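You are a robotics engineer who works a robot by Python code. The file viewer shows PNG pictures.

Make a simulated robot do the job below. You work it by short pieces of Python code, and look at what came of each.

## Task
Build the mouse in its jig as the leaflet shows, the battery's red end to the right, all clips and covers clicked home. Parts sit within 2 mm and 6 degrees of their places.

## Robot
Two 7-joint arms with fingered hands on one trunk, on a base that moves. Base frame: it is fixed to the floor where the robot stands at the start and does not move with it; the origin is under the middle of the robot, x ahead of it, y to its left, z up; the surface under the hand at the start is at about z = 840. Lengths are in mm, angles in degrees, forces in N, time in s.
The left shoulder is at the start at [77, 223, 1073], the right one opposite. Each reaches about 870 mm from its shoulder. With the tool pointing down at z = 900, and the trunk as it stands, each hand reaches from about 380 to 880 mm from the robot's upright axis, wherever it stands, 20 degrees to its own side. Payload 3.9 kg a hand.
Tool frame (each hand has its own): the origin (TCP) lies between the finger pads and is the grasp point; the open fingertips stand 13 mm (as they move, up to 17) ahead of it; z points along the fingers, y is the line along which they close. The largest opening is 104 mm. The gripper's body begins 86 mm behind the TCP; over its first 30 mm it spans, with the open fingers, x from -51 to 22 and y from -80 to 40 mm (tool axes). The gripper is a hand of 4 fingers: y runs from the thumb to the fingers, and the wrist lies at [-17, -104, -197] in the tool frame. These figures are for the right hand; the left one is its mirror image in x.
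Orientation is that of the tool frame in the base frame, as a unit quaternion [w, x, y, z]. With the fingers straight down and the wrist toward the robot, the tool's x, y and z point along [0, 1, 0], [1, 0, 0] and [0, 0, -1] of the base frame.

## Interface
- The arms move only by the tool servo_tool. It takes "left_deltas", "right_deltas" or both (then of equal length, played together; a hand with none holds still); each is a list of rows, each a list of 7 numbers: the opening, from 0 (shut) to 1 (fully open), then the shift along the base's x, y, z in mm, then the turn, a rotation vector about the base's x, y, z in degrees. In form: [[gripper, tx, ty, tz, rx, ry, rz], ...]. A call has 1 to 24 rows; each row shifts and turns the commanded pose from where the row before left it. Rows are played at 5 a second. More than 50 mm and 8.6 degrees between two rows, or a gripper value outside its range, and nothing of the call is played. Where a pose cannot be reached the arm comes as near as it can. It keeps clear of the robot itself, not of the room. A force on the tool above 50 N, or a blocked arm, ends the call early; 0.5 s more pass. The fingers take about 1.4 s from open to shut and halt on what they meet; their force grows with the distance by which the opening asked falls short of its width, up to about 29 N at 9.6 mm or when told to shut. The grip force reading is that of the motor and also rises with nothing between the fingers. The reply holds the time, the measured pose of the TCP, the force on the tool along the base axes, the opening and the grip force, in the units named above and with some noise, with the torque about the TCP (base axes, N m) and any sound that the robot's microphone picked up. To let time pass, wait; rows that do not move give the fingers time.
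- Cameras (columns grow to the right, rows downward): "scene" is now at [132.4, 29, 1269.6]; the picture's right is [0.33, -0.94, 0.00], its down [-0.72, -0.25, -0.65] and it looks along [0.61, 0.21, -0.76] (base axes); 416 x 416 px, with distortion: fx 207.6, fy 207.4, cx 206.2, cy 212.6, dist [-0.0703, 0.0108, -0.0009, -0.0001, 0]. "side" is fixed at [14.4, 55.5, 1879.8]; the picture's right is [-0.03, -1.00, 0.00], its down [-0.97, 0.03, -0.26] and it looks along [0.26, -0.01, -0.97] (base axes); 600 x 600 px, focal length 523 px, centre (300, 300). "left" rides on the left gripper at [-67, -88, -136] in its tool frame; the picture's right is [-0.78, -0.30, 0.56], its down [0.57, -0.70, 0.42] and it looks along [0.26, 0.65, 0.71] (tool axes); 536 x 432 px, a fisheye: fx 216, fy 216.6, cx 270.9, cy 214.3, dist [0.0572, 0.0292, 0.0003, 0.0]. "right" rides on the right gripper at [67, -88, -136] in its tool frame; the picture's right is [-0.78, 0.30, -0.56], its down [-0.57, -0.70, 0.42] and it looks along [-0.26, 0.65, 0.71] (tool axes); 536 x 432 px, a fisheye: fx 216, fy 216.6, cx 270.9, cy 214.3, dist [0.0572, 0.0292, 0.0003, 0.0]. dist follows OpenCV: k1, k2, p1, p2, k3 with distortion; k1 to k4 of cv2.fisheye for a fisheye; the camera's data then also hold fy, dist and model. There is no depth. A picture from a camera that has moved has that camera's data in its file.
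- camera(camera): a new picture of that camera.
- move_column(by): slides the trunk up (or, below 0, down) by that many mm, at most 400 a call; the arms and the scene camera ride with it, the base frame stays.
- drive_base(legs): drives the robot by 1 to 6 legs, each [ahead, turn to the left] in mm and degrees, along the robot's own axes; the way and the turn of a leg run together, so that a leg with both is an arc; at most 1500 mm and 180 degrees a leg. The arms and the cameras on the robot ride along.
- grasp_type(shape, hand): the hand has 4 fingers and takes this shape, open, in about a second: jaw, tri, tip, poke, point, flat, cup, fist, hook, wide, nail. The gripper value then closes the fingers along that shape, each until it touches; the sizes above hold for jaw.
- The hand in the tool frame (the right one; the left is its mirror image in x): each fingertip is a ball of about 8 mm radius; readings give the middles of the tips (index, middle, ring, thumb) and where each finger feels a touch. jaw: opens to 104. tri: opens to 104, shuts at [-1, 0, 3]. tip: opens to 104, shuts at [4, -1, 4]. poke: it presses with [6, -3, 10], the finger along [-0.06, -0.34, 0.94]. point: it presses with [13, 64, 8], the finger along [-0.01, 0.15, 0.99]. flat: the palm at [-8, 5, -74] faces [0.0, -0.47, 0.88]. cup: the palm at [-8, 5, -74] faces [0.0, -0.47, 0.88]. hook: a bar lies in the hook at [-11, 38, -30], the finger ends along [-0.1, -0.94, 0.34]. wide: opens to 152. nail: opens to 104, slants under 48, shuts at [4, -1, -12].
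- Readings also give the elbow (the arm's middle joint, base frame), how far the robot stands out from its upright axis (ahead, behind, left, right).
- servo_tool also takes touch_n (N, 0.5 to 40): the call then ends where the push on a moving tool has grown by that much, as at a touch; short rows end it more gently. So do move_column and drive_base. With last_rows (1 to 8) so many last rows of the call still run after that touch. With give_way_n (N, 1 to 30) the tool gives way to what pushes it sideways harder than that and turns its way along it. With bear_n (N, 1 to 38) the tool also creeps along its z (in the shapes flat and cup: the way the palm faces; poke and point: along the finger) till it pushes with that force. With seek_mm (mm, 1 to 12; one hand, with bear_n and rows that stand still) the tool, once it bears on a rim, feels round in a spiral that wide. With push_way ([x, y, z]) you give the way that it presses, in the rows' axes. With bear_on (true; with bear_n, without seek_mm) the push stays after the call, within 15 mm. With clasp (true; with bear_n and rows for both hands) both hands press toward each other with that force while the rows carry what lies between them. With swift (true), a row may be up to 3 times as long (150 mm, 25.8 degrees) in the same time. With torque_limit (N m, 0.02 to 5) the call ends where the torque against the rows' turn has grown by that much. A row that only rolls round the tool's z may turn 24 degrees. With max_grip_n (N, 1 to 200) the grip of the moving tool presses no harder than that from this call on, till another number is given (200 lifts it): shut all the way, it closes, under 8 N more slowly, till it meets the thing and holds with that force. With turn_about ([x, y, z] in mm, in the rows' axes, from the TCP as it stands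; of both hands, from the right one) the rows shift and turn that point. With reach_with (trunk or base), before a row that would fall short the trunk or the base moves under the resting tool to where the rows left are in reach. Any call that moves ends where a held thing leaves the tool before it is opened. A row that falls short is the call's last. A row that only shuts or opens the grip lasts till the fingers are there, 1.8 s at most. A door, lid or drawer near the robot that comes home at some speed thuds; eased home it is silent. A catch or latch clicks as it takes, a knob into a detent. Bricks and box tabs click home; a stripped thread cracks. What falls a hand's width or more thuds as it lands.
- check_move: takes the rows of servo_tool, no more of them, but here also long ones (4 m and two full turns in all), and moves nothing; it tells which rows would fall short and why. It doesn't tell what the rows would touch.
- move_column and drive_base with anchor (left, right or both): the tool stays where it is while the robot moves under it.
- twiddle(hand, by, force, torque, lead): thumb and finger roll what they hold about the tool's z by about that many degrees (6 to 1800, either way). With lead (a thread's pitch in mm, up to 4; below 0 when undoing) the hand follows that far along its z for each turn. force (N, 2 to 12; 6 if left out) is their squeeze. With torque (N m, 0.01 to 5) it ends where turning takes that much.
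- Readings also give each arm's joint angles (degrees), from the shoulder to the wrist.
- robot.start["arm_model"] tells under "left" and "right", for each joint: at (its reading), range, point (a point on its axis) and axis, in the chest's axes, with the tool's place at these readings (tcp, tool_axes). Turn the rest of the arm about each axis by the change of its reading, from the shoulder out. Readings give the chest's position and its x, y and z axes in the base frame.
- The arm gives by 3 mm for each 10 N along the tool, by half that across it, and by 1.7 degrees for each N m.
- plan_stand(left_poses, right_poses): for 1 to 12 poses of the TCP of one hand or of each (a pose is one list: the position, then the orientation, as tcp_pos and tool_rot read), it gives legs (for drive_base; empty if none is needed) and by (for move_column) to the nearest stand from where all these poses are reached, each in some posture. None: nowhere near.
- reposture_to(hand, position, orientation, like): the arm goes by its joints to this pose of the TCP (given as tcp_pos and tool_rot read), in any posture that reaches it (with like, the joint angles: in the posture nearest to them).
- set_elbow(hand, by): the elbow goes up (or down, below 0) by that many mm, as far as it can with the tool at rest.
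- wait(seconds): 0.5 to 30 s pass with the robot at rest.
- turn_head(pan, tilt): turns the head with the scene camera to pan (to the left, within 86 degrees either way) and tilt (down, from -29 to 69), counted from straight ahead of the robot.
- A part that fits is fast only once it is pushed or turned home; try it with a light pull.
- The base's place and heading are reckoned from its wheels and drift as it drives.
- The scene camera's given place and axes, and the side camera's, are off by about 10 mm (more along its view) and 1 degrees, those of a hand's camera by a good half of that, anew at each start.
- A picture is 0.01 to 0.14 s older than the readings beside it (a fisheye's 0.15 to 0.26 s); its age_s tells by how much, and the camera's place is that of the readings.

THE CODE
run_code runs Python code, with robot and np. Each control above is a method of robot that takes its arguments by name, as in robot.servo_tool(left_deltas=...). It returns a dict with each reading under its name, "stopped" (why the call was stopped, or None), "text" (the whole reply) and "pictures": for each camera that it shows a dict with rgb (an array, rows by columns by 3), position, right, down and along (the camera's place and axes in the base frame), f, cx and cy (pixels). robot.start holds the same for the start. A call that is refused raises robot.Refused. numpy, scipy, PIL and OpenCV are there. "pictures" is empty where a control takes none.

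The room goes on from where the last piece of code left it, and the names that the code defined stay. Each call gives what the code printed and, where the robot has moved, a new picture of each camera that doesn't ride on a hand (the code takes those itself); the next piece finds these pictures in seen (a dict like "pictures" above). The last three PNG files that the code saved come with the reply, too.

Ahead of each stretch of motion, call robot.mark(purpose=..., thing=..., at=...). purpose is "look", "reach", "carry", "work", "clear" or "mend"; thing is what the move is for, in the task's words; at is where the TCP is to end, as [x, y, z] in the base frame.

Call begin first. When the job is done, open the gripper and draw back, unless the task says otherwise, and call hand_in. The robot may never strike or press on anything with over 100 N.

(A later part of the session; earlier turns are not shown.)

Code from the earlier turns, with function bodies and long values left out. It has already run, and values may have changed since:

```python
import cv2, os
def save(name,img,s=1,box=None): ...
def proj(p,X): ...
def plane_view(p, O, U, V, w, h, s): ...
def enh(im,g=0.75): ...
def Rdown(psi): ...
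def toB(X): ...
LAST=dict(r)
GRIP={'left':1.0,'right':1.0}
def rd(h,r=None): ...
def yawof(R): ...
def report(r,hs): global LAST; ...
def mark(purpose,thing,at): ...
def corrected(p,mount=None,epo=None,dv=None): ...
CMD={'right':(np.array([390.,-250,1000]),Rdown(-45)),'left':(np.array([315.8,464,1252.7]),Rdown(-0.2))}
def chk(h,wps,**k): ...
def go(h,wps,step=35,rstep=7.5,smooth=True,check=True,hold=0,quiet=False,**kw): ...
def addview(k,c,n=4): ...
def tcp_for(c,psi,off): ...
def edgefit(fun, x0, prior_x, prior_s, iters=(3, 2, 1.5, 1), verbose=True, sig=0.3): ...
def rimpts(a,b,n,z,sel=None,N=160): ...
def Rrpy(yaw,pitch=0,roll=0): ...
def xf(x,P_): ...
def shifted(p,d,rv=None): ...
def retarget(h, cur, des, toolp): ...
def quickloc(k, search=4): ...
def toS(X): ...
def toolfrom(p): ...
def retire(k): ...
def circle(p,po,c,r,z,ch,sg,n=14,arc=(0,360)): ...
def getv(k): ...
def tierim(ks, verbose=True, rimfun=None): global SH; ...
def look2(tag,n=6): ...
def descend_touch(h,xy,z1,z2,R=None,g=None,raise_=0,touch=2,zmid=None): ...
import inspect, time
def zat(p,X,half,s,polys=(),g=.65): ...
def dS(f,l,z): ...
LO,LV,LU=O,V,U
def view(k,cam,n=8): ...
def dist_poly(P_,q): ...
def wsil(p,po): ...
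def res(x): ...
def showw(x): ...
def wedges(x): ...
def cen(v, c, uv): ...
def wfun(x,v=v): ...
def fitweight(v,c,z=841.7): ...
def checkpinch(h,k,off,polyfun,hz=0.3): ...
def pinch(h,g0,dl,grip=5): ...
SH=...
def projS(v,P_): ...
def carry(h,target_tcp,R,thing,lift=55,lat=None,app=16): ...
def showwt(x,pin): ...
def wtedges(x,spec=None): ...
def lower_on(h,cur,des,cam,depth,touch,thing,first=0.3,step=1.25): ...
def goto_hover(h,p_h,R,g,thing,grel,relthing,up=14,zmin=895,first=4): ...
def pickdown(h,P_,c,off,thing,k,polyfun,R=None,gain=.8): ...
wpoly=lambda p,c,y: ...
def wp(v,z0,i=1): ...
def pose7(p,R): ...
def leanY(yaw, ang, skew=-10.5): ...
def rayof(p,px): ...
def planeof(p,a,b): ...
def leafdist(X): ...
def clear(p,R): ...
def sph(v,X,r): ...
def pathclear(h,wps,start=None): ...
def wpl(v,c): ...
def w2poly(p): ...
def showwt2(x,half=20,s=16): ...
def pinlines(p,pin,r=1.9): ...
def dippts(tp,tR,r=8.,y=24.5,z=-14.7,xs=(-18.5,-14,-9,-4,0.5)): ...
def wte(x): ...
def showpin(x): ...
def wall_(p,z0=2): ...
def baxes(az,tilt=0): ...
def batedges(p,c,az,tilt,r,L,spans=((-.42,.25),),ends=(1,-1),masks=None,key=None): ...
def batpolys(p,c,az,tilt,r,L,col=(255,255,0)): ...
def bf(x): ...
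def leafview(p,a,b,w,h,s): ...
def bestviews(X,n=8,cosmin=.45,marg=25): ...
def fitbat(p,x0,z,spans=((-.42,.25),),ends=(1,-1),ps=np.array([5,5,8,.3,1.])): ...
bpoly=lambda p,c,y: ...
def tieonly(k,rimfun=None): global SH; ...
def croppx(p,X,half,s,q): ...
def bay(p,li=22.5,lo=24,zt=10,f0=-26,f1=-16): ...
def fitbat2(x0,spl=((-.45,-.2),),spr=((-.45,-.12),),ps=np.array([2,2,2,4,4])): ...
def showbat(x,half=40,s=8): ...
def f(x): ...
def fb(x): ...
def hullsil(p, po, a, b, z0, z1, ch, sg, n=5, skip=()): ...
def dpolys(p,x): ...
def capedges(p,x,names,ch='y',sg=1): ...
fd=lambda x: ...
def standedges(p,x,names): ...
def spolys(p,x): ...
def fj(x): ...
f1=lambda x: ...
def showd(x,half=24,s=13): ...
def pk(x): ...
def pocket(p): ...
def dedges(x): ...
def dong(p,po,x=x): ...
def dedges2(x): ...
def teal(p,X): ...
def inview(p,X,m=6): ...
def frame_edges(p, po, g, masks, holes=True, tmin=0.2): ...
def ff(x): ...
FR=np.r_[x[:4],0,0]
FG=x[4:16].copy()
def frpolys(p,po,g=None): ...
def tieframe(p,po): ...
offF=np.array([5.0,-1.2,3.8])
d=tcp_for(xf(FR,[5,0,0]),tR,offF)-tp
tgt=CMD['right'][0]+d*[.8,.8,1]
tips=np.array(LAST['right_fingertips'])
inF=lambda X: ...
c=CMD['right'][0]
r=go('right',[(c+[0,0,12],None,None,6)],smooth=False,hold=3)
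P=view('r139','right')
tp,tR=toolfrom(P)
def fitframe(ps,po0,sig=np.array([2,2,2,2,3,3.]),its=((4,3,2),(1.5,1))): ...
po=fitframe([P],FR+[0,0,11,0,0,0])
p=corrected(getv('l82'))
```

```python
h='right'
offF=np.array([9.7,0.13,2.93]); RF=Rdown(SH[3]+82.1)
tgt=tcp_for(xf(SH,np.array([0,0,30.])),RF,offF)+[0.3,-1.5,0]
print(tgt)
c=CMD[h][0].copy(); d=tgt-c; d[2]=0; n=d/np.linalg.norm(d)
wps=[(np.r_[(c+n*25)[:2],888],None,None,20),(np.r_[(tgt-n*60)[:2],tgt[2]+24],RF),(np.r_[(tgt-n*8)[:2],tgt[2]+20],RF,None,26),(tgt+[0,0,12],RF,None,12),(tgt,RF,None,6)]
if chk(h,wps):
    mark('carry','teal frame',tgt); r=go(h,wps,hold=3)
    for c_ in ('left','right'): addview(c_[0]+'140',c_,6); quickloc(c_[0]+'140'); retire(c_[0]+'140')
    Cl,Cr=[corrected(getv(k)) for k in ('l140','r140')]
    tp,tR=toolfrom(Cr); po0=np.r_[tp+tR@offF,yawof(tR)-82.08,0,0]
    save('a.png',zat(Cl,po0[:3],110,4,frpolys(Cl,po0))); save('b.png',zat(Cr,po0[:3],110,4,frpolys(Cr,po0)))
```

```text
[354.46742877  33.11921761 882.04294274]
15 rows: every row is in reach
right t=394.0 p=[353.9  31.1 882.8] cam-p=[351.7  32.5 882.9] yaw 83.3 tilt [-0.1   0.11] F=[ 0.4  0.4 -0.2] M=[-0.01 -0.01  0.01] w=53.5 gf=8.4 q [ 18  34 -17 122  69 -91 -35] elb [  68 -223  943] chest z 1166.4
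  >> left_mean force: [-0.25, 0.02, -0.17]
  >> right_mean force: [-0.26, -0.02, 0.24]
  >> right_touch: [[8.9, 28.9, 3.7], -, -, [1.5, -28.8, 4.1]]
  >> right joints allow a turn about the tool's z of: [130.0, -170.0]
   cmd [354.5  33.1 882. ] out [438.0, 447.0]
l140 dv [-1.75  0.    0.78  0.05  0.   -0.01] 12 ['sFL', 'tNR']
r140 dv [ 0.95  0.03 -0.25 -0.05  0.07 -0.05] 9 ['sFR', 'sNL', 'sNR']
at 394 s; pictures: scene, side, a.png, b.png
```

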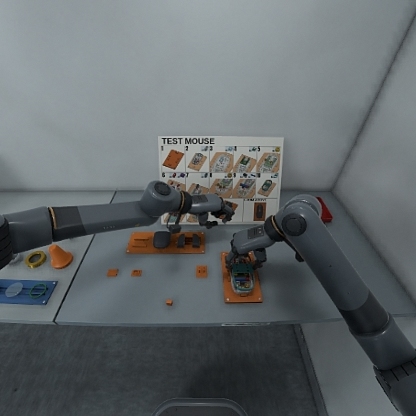

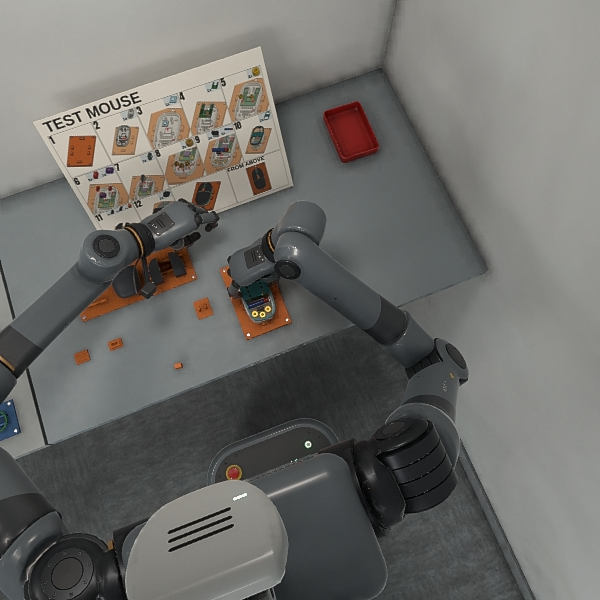

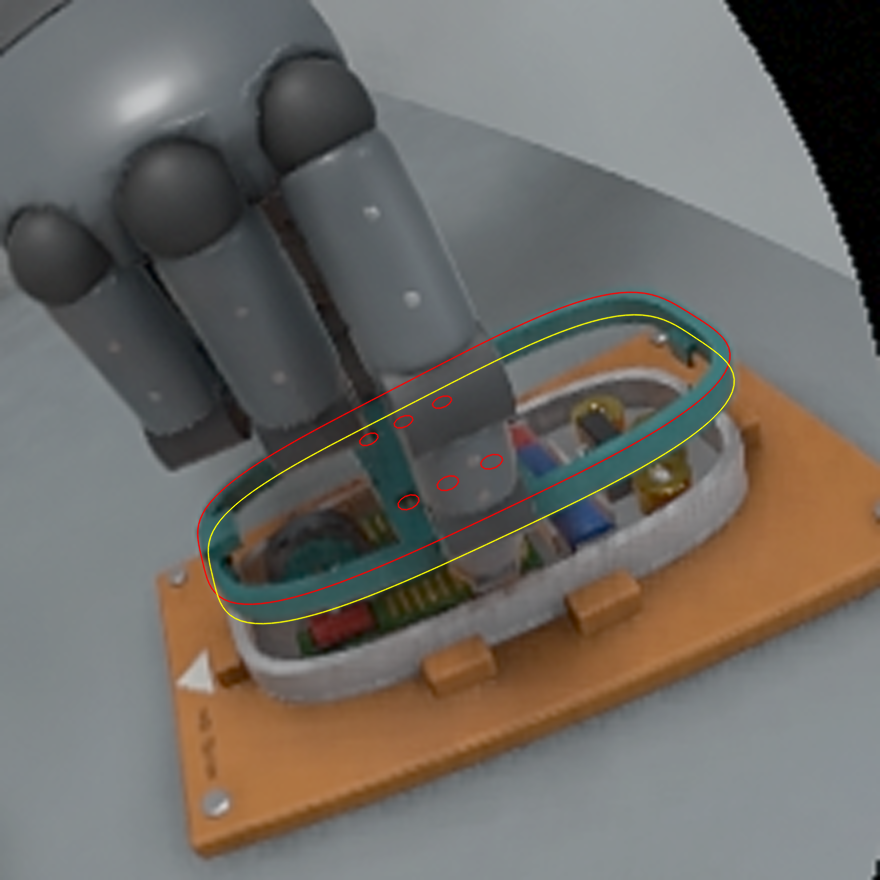

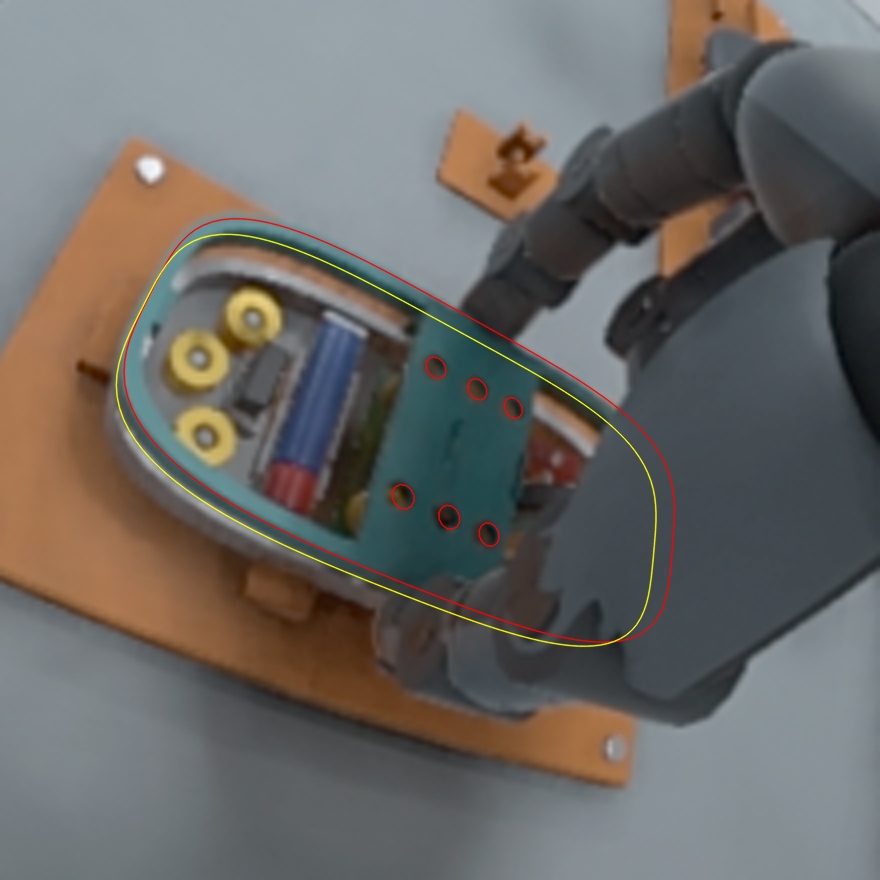

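```python
po=fitframe([Cl,Cr],po0); print(toS(po[:3]),po[3:],SH)
print('R only',toS(fitframe([Cr],po0)[:3])); print('L only',toS(fitframe([Cl],po0)[:3]))
def shpolys(p):
    cl=lambda w:np.r_[w,w[:1]]
    return [(proj(p,xf(SH,cl(rimpts(60.1,29.15,3.56,z)[0]))),col) for z,col in ((11,(0,255,0)),(0,(0,0,255)))]
save('a.png',zat(Cl,po0[:3]-[0,0,10],85,6,frpolys(Cl,po)+shpolys(Cl))); save('b.png',zat(Cr,po0[:3]-[0,0,10],85,6,frpolys(Cr,po)+shpolys(Cr)))
```

```text
x [342.35  33.31 879.78  -0.08   0.34  -1.03] 
sd [0.06 0.05 0.07 0.1  0.09 0.19]
edges [(32, 35, 0.24), (45, 45, 0.1), (27, 27, 0.61), (36, 41, 0.14), (24, 27, 0.35), (29, 29, 0.13), (8, 8, 0.14), (8, 8, 0.01), (8, 8, 0.12), (8, 8, 0.07), (8, 8, 0.13)]
[-2.24 -2.59 30.67] [-0.08077769  0.33823883 -1.02515763] [344.55612154  35.93438806 849.11294274   0.87611486   0.           0.        ]
x [342.32  33.58 879.35  -0.13   0.49  -0.74] 
sd [0.09 0.14 0.23 0.23 0.31 0.28]
edges [(36, 41, 0.11), (25, 29, 0.46), (29, 29, 0.09), (8, 8, 0.02), (8, 8, 0.01), (8, 8, 0.12), (8, 8, 0.11), (8, 8, 0.14), (8, 8, 0.14)]
R only [-2.27 -2.32 30.24]
x [341.91  32.72 879.53   1.41  -0.48  -1.66] 
sd [0.23 0.38 0.26 0.55 0.34 0.35]
edges [(31, 33, 0.1), (45, 45, 0.13), (28, 28, 0.55)]
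L only [-2.69 -3.17 30.41]
at 394 s; pictures: a.png, b.png
```

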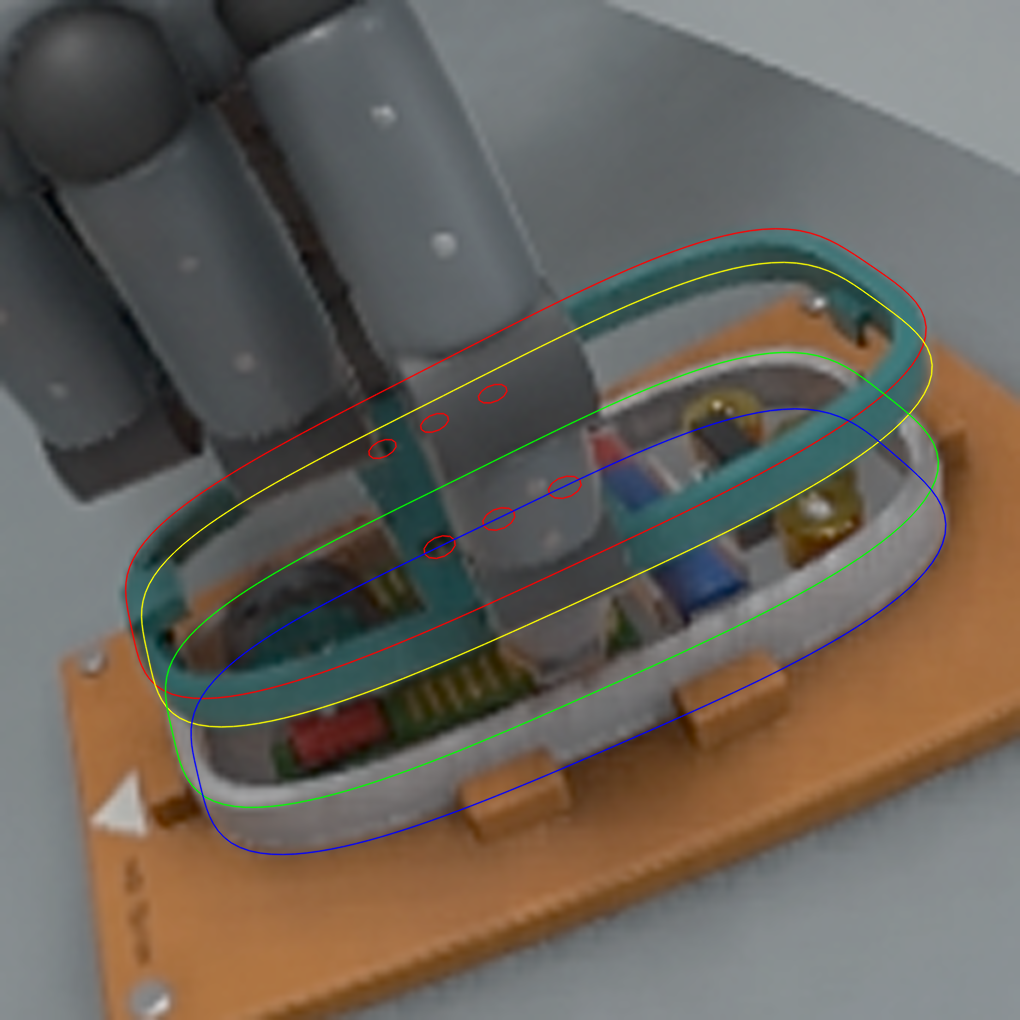

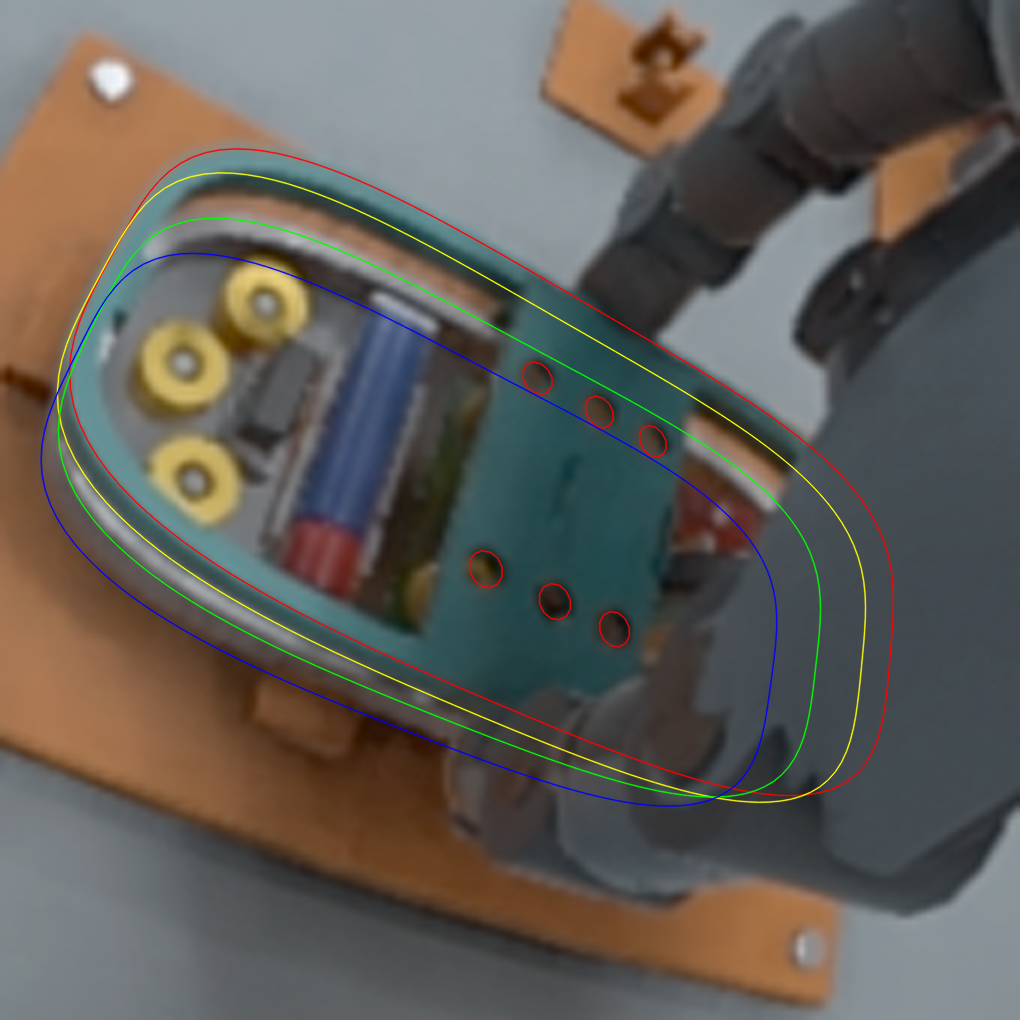

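```python
SH0=SH.copy()
Cl,Cr=tierim(['l140','r140']); print(SH-SH0)
po=fitframe([Cl,Cr],po); print(np.round(toS(po[:3]),2),po[3:],SH)
tp,tR=toolfrom(Cr); print('in tool',tR.T@(po[:3]-tp),yawof(tR)-po[3])
```

```text
tie [[0.04, 0.2, -0.45], [0.03, -0.84, -0.06]] [34, 43, 92, 33, 18, 42] shell [-0.2  -0.13  0.84 -0.44]
[-0.0329871   0.31934851  0.         -0.09263269  0.          0.        ]
x [342.4   33.23 879.    -0.05   0.35  -1.08] 
sd [0.05 0.05 0.06 0.1  0.08 0.17]
edges [(35, 37, 0.12), (45, 45, 0.17), (29, 29, 0.48), (33, 37, 0.14), (24, 29, 0.43), (29, 29, 0.1), (8, 8, 0.02), (8, 8, 0.1), (8, 8, 0.1), (8, 8, 0.11), (8, 8, 0.1), (8, 8, 0.13)]
[-2.16 -2.99 29.89] [-0.0533333   0.35479241 -1.08365832] [344.52313444  36.25373657 849.11294274   0.78348218   0.           0.        ]
in tool [10.22261769  0.18236497  3.48192468] 83.26045622307241
at 394 s; pictures: none, as the robot has not moved
```

```python
cur=po.copy(); cur[3]+=0.2; cur[4]*=.5; cur[5]*=.6
des=np.r_[xf(SH,np.array([0,0,22.3])),SH[3],0,0]
p1,R1=retarget(h,cur,des,tp); print(p1-CMD[h][0])
mark('carry','teal frame',p1)
r=go(h,[(p1+[0,0,5],R1,None,3),(p1,R1,None,2.5)],smooth=False,hold=3)
def lookF(tag,po0):
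    Cl,Cr=look2(tag); po=fitframe([Cl,Cr],po0); tp,tR=toolfrom(Cr)
    print('frame in shell',np.round(toS(po[:3]),2),np.round(po[3:]-SH[3:],2),'in tool',np.round(tR.T@(po[:3]-tp),2),round(yawof(tR)-po[3],2))
    save('a.png',zat(Cl,SH[:3]+[0,0,14],85,6,frpolys(Cl,po)+shpolys(Cl)[:1])); save('b.png',zat(Cr,SH[:3]+[0,0,14],85,6,frpolys(Cr,po)+shpolys(Cr)[:1]))
    return Cl,Cr,po,tp,tR
Cl,Cr,po,tp,tR=lookF('141',des)
```

```text
[ 2.12342     3.09272726 -7.57538139]
right t=395.5 p=[355.3  33.8 874.2] cam-p=[356.   35.  875.2] yaw 83.7 tilt [0.55 0.59] F=[ 0.1  0.2 -0.2] M=[ 0.02 -0.03 -0.02] w=53.5 gf=7.7 q [ 17  34 -18 121  69 -90 -37] elb [  66 -222  943] chest z 1166.4
  >> left_mean force: [-0.11, 0.35, 0.25]
  >> right_mean force: [0.07, -0.01, 0.05]
  >> right_touch: [[9.2, 28.9, 3.6], -, -, [1.5, -28.8, 3.1]]
  >> right joints allow a turn about the tool's z of: [130.0, -170.0]
   cmd [356.6  36.2 874.5] out [438.0, 446.0]
l141 dv [-1.75  0.03  0.69  0.04  0.01 -0.01] 12 ['sFL', 'tNR']
r141 dv [-0.36  0.34 -0.24 -0.06  0.14 -0.03] 8 ['sNL', 'sNR']
tie [[-0.17, 0.53, -0.51], [0.24, -0.31, -0.02]] [6, 7, 16] shell [-0.24 -0.24  0.84 -0.39]
x [345.54  35.88 871.46   0.61  -0.1   -0.41] 
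sd [0.06 0.05 0.06 0.1  0.08 0.16]
edges [(32, 34, 0.12), (47, 47, 0.26), (38, 38, 0.48), (56, 56, 0.11), (16, 26, 1.06), (29, 29, 0.12), (8, 8, 0.12), (8, 8, 0.06), (8, 8, 0.12), (8, 8, 0.12), (8, 8, 0.12), (8, 8, 0.07)]
frame in shell [ 1.05 -0.28 22.35] [-0.22 -0.1  -0.41] in tool [10.18 -0.06  3.12] 83.05
at 396 s; pictures: scene, side, a.png, b.png
```

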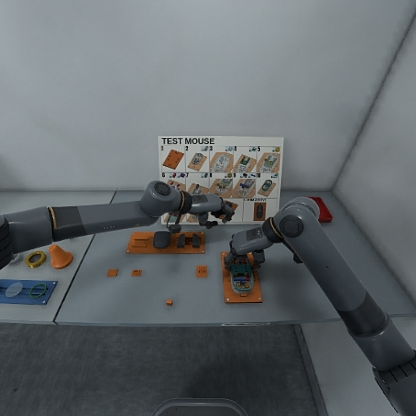

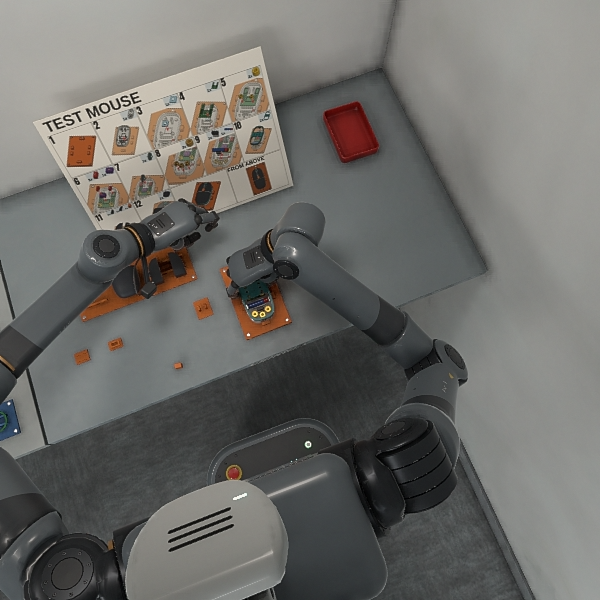

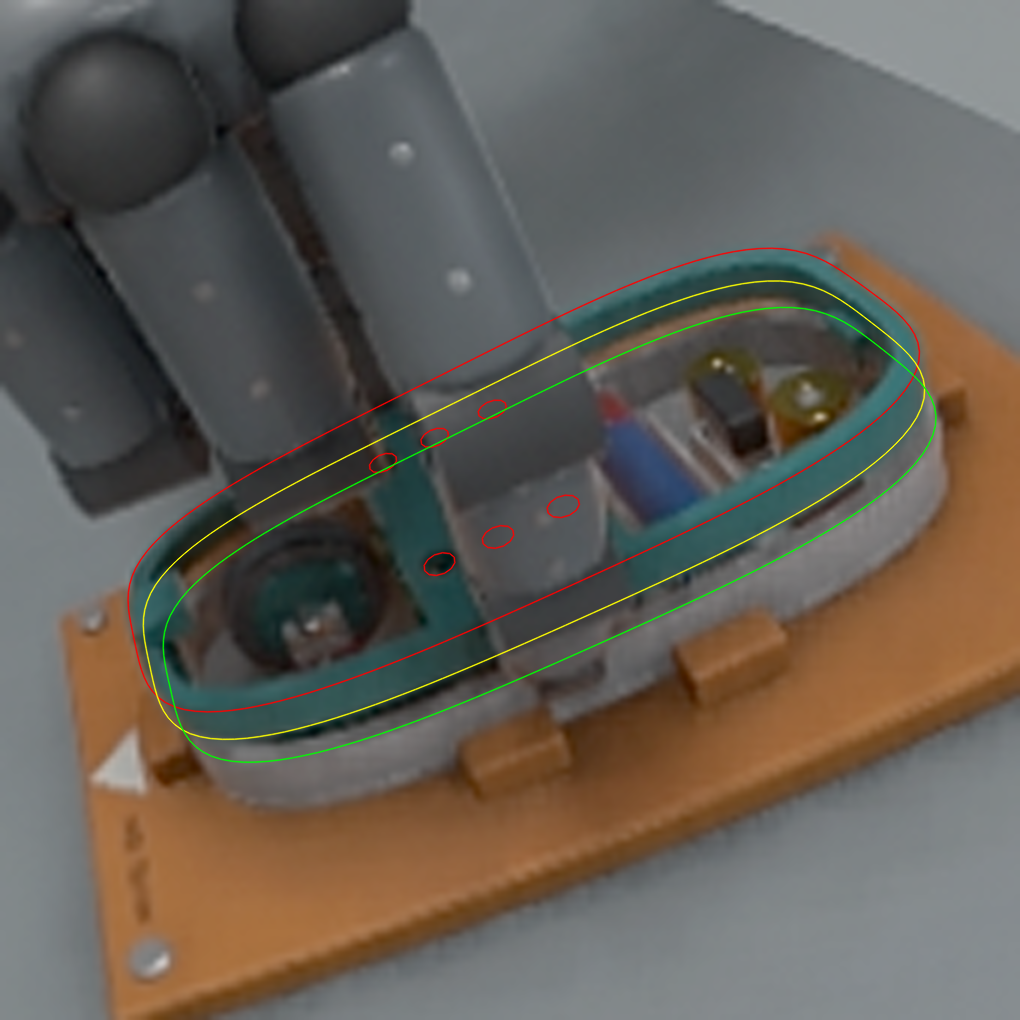

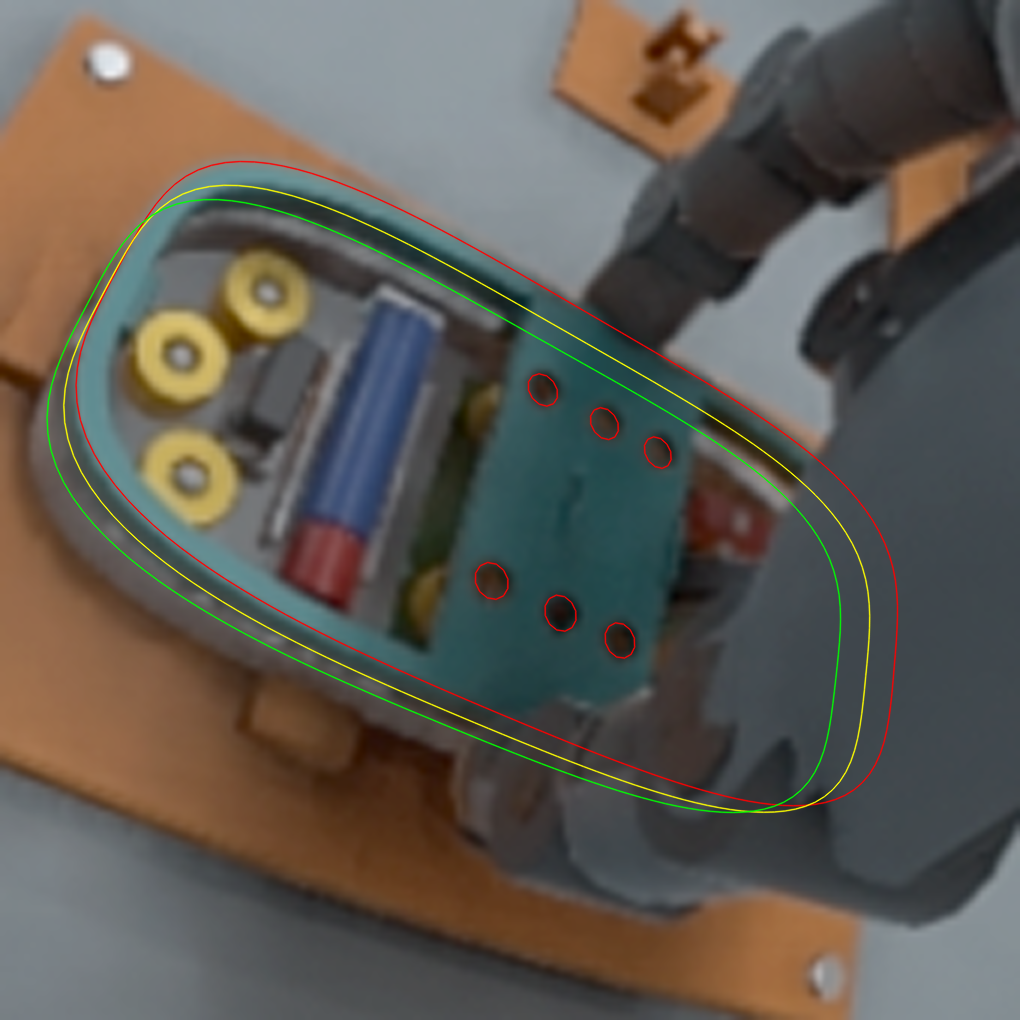

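```python
SH=SH0.copy(); Cl0,Cr0=tierim(['l140','r140'])
def wt_edges(p,cs): return [circle(p,SH,c[:2],5.9,c[2],'w',-1,16) for c in cs]
def samepose(p0,k): q=dict(p0); q['rgb']=getv(k)['rgb']; return q
Cl=samepose(Cl0,'l141'); Cr=corrected(getv('r141'))
# patch matching of the right view against the earlier tied one
def patchmatch(pa,pb,X,n=(0,0,1),half=6,s=6,srch=2.5):
    n=np.array(n,float); U=np.cross([0,1,0],n); U/=np.linalg.norm(U); W=np.cross(n,U)
    a=plane_view(pa,X,U,W,2*half,2*half,s).astype(np.float32); b=plane_view(pb,X,U,W,2*(half+srch),2*(half+srch),s).astype(np.float32)
    m=cv2.matchTemplate(b,a,cv2.TM_CCOEFF_NORMED); j,i=np.unravel_index(m.argmax(),m.shape)
    if not(0<i<m.shape[1]-1 and 0<j<m.shape[0]-1): return None,m.max()
    di=(m[j,i-1]-m[j,i+1])/(2*(m[j,i-1]-2*m[j,i]+m[j,i+1])); dj=(m[j-1,i]-m[j+1,i])/(2*(m[j-1,i]-2*m[j,i]+m[j+1,i]))
    return U*((i+di)/s-srch)-W*((j+dj)/s-srch),m.max()
for nm,q in (('w1',(-43,12,13)),('w2',(-49,0,13)),('w3',(-43,-12,13)),('batt',(-21,-12,13)),('blk',(-18,-34,6))):
    d,sc=patchmatch(Cr0,Cr,xf(SH,np.array(q,float)),half=4); print(nm,None if d is None else np.round(d,2),round(float(sc),2))
for nm,q in (('blk1',(18,34,6)),('blk2',(-18,34,6)),('arrow',(72,10,0))):
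    d,sc=patchmatch(Cl0,Cl,xf(SH,np.array(q,float)),half=6); print(nm,None if d is None else np.round(d,2),round(float(sc),2))
poL=fitframe([Cl],po,sig=np.array([2,2,2,.3,.3,.3])); print('L',np.round(toS(poL[:3]),2),poL[3:]-SH[3:])
poR=fitframe([Cr],po,sig=np.array([2,2,2,.3,.3,.3])); print('R',np.round(toS(poR[:3]),2),poR[3:]-SH[3:])
save('a.png',np.hstack([enh(plane_view(p,xf(SH,np.array([-25,0,13.])),[0,-1,0],[1,0,0],80,90,7),.7) for p in (Cr0,Cr)]))
```

```text
tie [[0.04, 0.2, -0.45], [0.03, -0.84, -0.06]] [34, 43, 92, 33, 18, 42] shell [-0.2  -0.13  0.84 -0.44]
w1 [-0.04  1.03  0.  ] 0.31
w2 [0.07 0.33 0.  ] 0.83
w3 [0.1  0.64 0.  ] 0.95
batt [0.04 0.61 0.  ] 0.97
blk [-0.06  0.92  0.  ] 0.96
blk1 [-0.04  0.42  0.  ] 0.94
blk2 [0.   0.03 0.  ] 0.99
arrow [-0.01 -0.02 -0.  ] 1.0
x [345.53  35.84 871.45   0.64  -0.2   -0.51] 
sd [0.17 0.31 0.25 0.24 0.16 0.22]
edges [(35, 36, 0.1), (48, 48, 0.21), (42, 42, 0.46)]
L [ 1.   -0.42 22.34] [-0.14796824 -0.19952077 -0.51459381]
x [345.41  36.29 871.45   0.65  -0.08  -0.33] 
sd [0.09 0.13 0.21 0.16 0.2  0.19]
edges [(57, 57, 0.12), (16, 26, 1.05), (29, 29, 0.14), (8, 8, 0.06), (8, 8, 0.12), (8, 8, 0.12), (8, 8, 0.06), (8, 8, 0.12), (8, 8, 0.13)]
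R [ 0.89  0.02 22.34] [-0.13227473 -0.07847863 -0.33066643]
at 396 s; pictures: a.png
```

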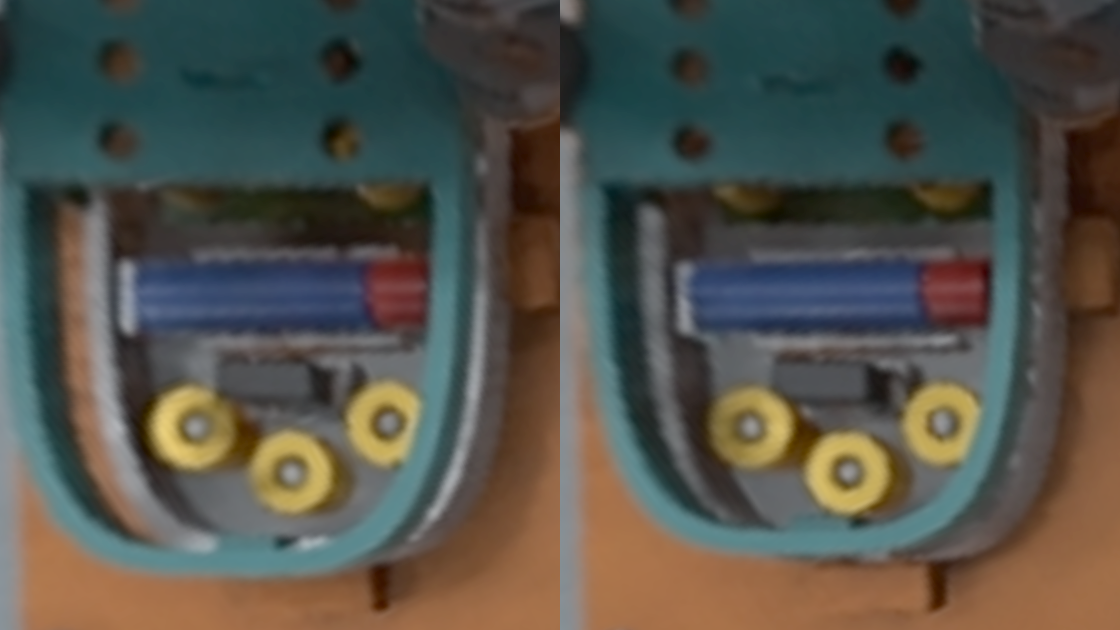

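```python
cur=np.r_[xf(SH,np.array([1.1,-0.5,22.34])),SH[3]-0.14,-0.1,-0.3]
des=np.r_[xf(SH,np.array([0,0,22.34])),SH[3],0,0]
r=lower_on(h,cur,des,Cr,9,6,'teal frame',first=0.3,step=1.25)
time.sleep(.3)
def look3(tag,n=6):
    for c_ in ('left','right'): addview(c_[0]+tag,c_,n); quickloc(c_[0]+tag); retire(c_[0]+tag)
    return [corrected(getv(c_+tag)) for c_ in 'lr']
_,Cr=look3('142'); Cl=samepose(Cl0,'l142')
po0=np.r_[xf(SH,np.array([0,0,18.])),SH[3],0,0]
po=fitframe([Cl,Cr],po0); print(np.round(toS(po[:3]),2),po[3:]-SH[3:])
save('a.png',zat(Cl,SH[:3]+[0,0,14],85,6,frpolys(Cl,po)[:2])); save('b.png',zat(Cr,SH[:3]+[0,0,14],85,6,frpolys(Cr,po)[:2])); save('c.png',zat(Cl,SH[:3]+[0,0,14],85,6))
```

```text
shift [-1.1   0.49 -0.02]
right t=398.0 p=[354.2  35.2 871. ] cam-p=[354.5  37.7 870. ] yaw 84.2 tilt [0.47 1.23] F=[ 1.2 -1.2  1.3] M=[0.   0.01 0.02] w=53.4 gf=8.3 q [ 17  34 -18 120  69 -90 -38] elb [  65 -223  942] chest z 1166.3
  >> right_touch: [[9.2, 28.0, 4.7], -, -, [0.8, -28.5, 3.0]]
  >> right joints allow a turn about the tool's z of: [140.0, -170.0]
  >> stopped in row 9 (right hand): the force on the tool changed by as much as was asked; the commanded pose now lies on the row's line, as far along as the tool got
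  STOPPED: stopped in row 9 (right hand): the force on the tool changed by as much as was asked; the commanded pose now lies on the row's line, as far along as the tool got
   cmd [354.2  35.2 871. ] out [438.0, 445.0]
sank -3.2
l142 dv [-1.54  0.12  0.38  0.05  0.01 -0.01] 12 ['sFL', 'tNR']
r142 dv [ 0.15 -0.96  0.91 -0.06  0.05  0.  ] 7 ['sNL', 'sNR']
x [344.46  36.96 868.88   1.26  -0.01   1.24] 
sd [0.05 0.04 0.06 0.1  0.08 0.16]
edges [(33, 33, 0.14), (48, 48, 0.1), (41, 41, 0.6), (55, 55, 0.11), (17, 18, 1.26), (29, 29, 0.13), (8, 8, 0.13), (8, 8, 0.12), (8, 8, 0.09), (8, 8, 0.14), (8, 8, 0.14), (8, 8, 0.16)]
[-0.06  0.71 19.77] [ 0.47883029 -0.01091878  1.23805561]
at 398 s; pictures: scene, side, a.png, b.png, c.png
```

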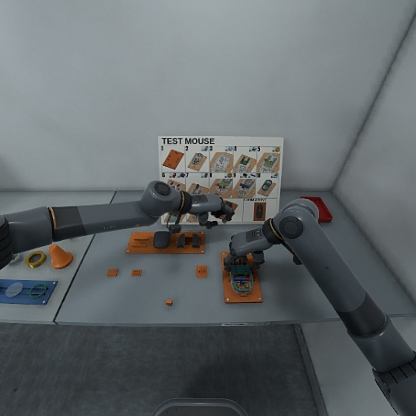

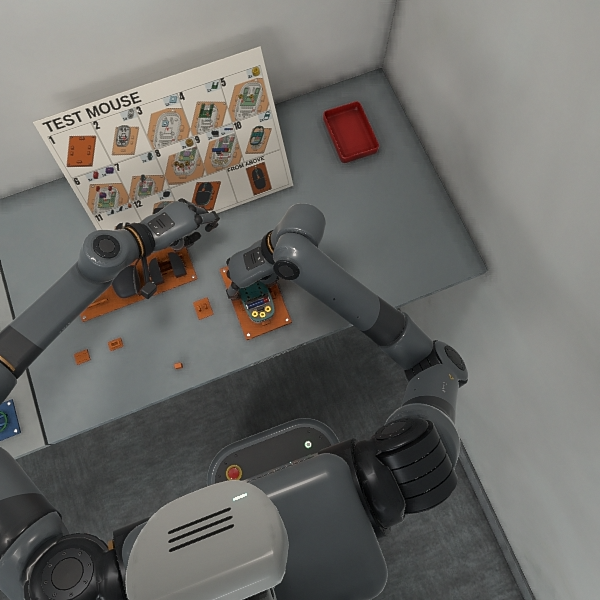

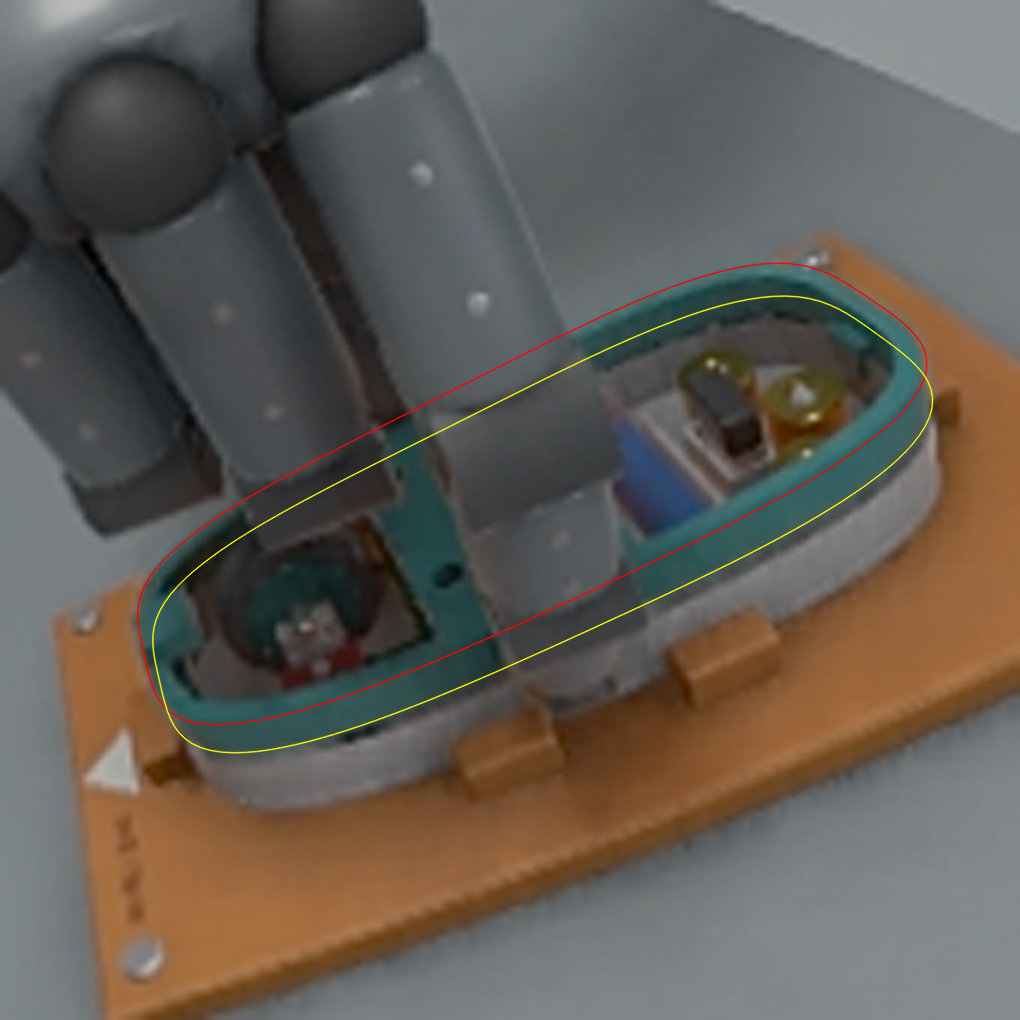

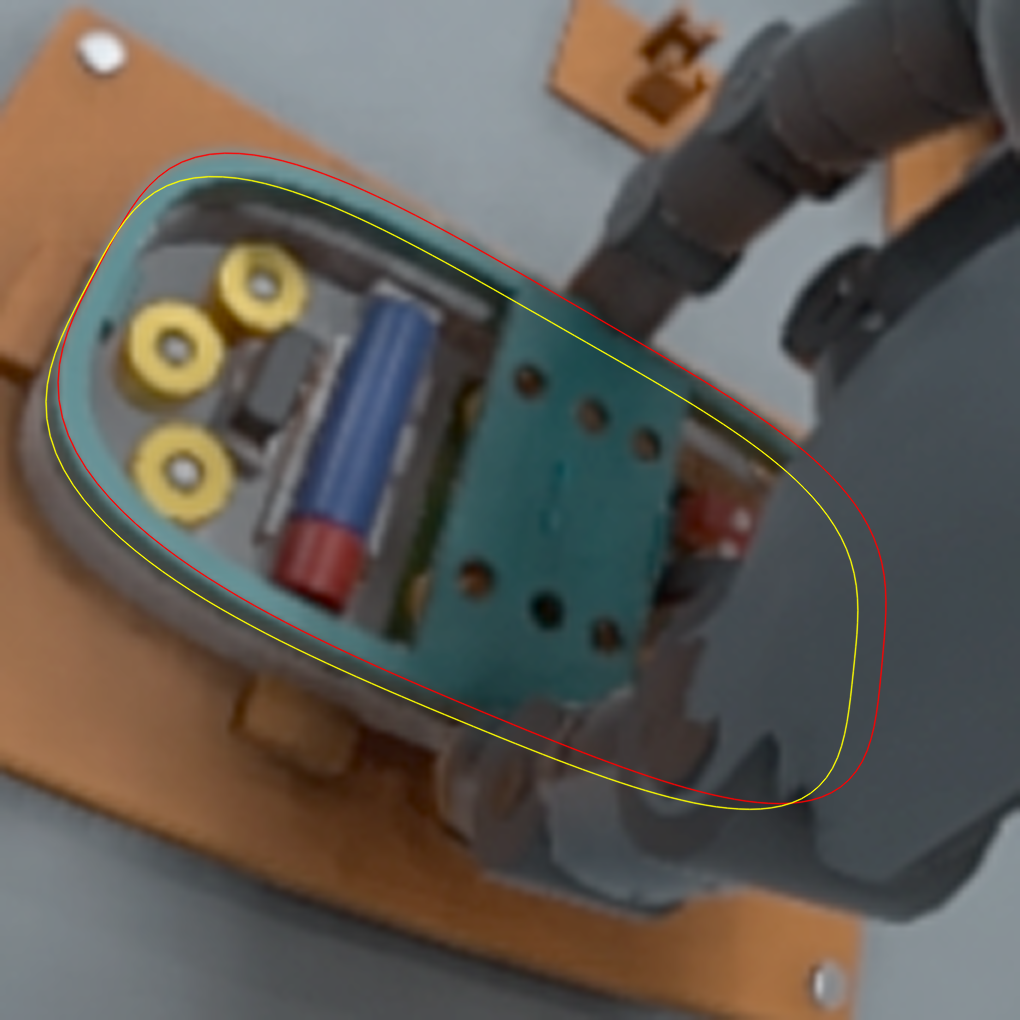

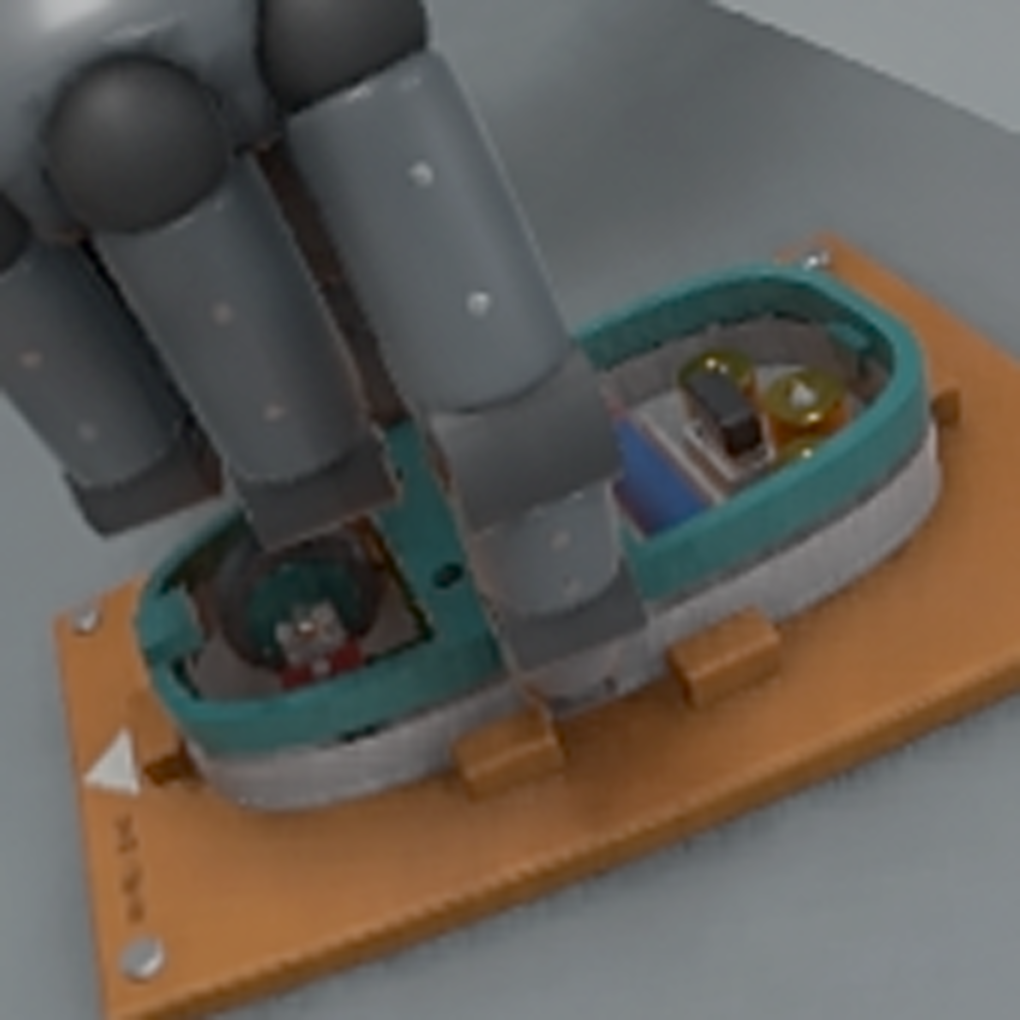

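```python
for nm,q in (('blk1',(18,38,6)),('blk2',(-18,34,6)),('arrow',(72,10,0)),('w',(-43,-12,13))):
    d,sc=patchmatch(Cl0,Cl,xf(SH,np.array(q,float)),half=6); print(nm,None if d is None else np.round(d,2),round(float(sc),2))
ds=[]
for nm,q in (('w1',(-43,14,13)),('w2',(-49,0,13)),('w3',(-43,-12,13)),('batt',(-21,-12,13)),('blk',(-18,-34,6))):
    d,sc=patchmatch(Cr0,Cr,xf(SH,np.array(q,float)),half=4); print(nm,None if d is None else np.round(d,2),round(float(sc),2))
poL=fitframe([Cl],po,sig=np.array([2,2,.5,.5,.5,.5])); print('L',np.round(toS(poL[:3]),2),poL[3:]-SH[3:])
poR=fitframe([Cr],po,sig=np.array([2,2,.5,.5,.5,.5])); print('R',np.round(toS(poR[:3]),2),poR[3:]-SH[3:])
r=robot.wait(seconds=0.5) if False else None
print(LAST['right_force'],LAST['right_fingertips'])
```

```text
blk1 [0.04 0.31 0.  ] 0.85
blk2 [0.14 0.1  0.  ] 0.97
arrow [ 0.2  -0.03  0.  ] 0.99
w [0.09 0.34 0.  ] 0.58
w1 [-0.24  0.47  0.  ] 0.51
w2 [-0.03  0.17  0.  ] 0.8
w3 [0.  0.5 0. ] 0.91
batt [-0.19  0.48  0.  ] 0.96
blk [-0.5  0.9  0. ] 0.87
x [344.53  36.9  868.95   1.45  -0.2    1.28] 
sd [0.18 0.29 0.23 0.33 0.22 0.26]
edges [(36, 36, 0.1), (48, 48, 0.18), (42, 42, 0.5)]
L [ 0.02  0.65 19.84] [ 0.66260234 -0.20073685  1.28386111]
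x [344.42  37.1  868.73   1.31   0.08   1.14] 
sd [0.09 0.13 0.21 0.2  0.25 0.22]
edges [(58, 58, 0.12), (18, 21, 1.2), (29, 29, 0.13), (8, 8, 0.12), (8, 8, 0.06), (8, 8, 0.0), (8, 8, 0.19), (8, 8, 0.15), (8, 8, 0.16)]
R [-0.09  0.85 19.61] [0.52580343 0.081914   1.14262847]
[1.5, -0.7, 1.3] [[10.1, 33.4, 4.0], [-11.8, -2.0, -56.8], [-30.3, -4.1, -64.1], [0.6, -34.7, 2.9]]
at 398 s; pictures: none, as the robot has not moved
```

```python
mark('work','teal frame',CMD[h][0]+[0,-1,-2.8])
d=[float(a) for a in toB(dS(-0.05,-0.4,0))]
rows=[[0,*d,0,0,-0.15]]*3+[[0,0,0,0,0,0,0]]*4
z0=rd(h)[0][2]
r=robot.servo_tool(right_deltas=rows,bear_n=2.5); CMD[h]=(rd(h,r)[0],CMD[h][1]); report(r,[h]); print('sank',rd(h,r)[0][2]-z0)
_,Cr=look3('143'); Cl=samepose(Cl0,'l143')
po=fitframe([Cl,Cr],np.r_[xf(SH,np.array([0,0,18.5])),SH[3],0,0]); print(np.round(toS(po[:3]),2),po[3:]-SH[3:])
save('a.png',zat(Cl,SH[:3]+[0,0,14],85,6)); save('b.png',zat(Cr,SH[:3]+[0,0,14],85,6))
```

```text
right t=399.7 p=[354.9  34.6 870.7] cam-p=[355.1  35.1 870.5] yaw 83.7 tilt [0.38 1.03] F=[ 0.1 -0.4  2.6] M=[-0.05 -0.02  0.04] w=53.4 gf=8.0 q [ 17  34 -18 120  69 -89 -38] elb [  62 -219  940] chest z 1166.4
  >> left_mean force: [-0.38, -0.17, 0.3]
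  >> right_mean force: [-0.04, 0.05, 1.93]
  >> right_touch: [[9.2, 28.2, 4.7], -, -, [1.5, -28.5, 3.3]]
  >> right joints allow a turn about the tool's z of: [140.0, -170.0]
sank -0.2999999999999545
l143 dv [-1.7   0.09  0.69  0.05  0.01 -0.01] 12 ['sFL', 'tNR']
r143 dv [-0.7   0.47  0.33 -0.01  0.03 -0.03] 8 ['sNL', 'sNR']
x [344.62  36.63 868.17   0.68   0.33   0.97] 
sd [0.06 0.05 0.07 0.1  0.09 0.16]
edges [(36, 36, 0.16), (48, 48, 0.15), (40, 40, 0.56), (47, 47, 0.09), (17, 19, 0.98), (29, 29, 0.16), (8, 8, 0.15), (8, 8, 0.06), (8, 8, 0.05), (8, 8, 0.21), (8, 8, 0.07), (8, 8, 0.13)]
[ 0.11  0.38 19.06] [-0.10420645  0.33452383  0.97445518]
at 400 s; pictures: scene, side, a.png, b.png
```

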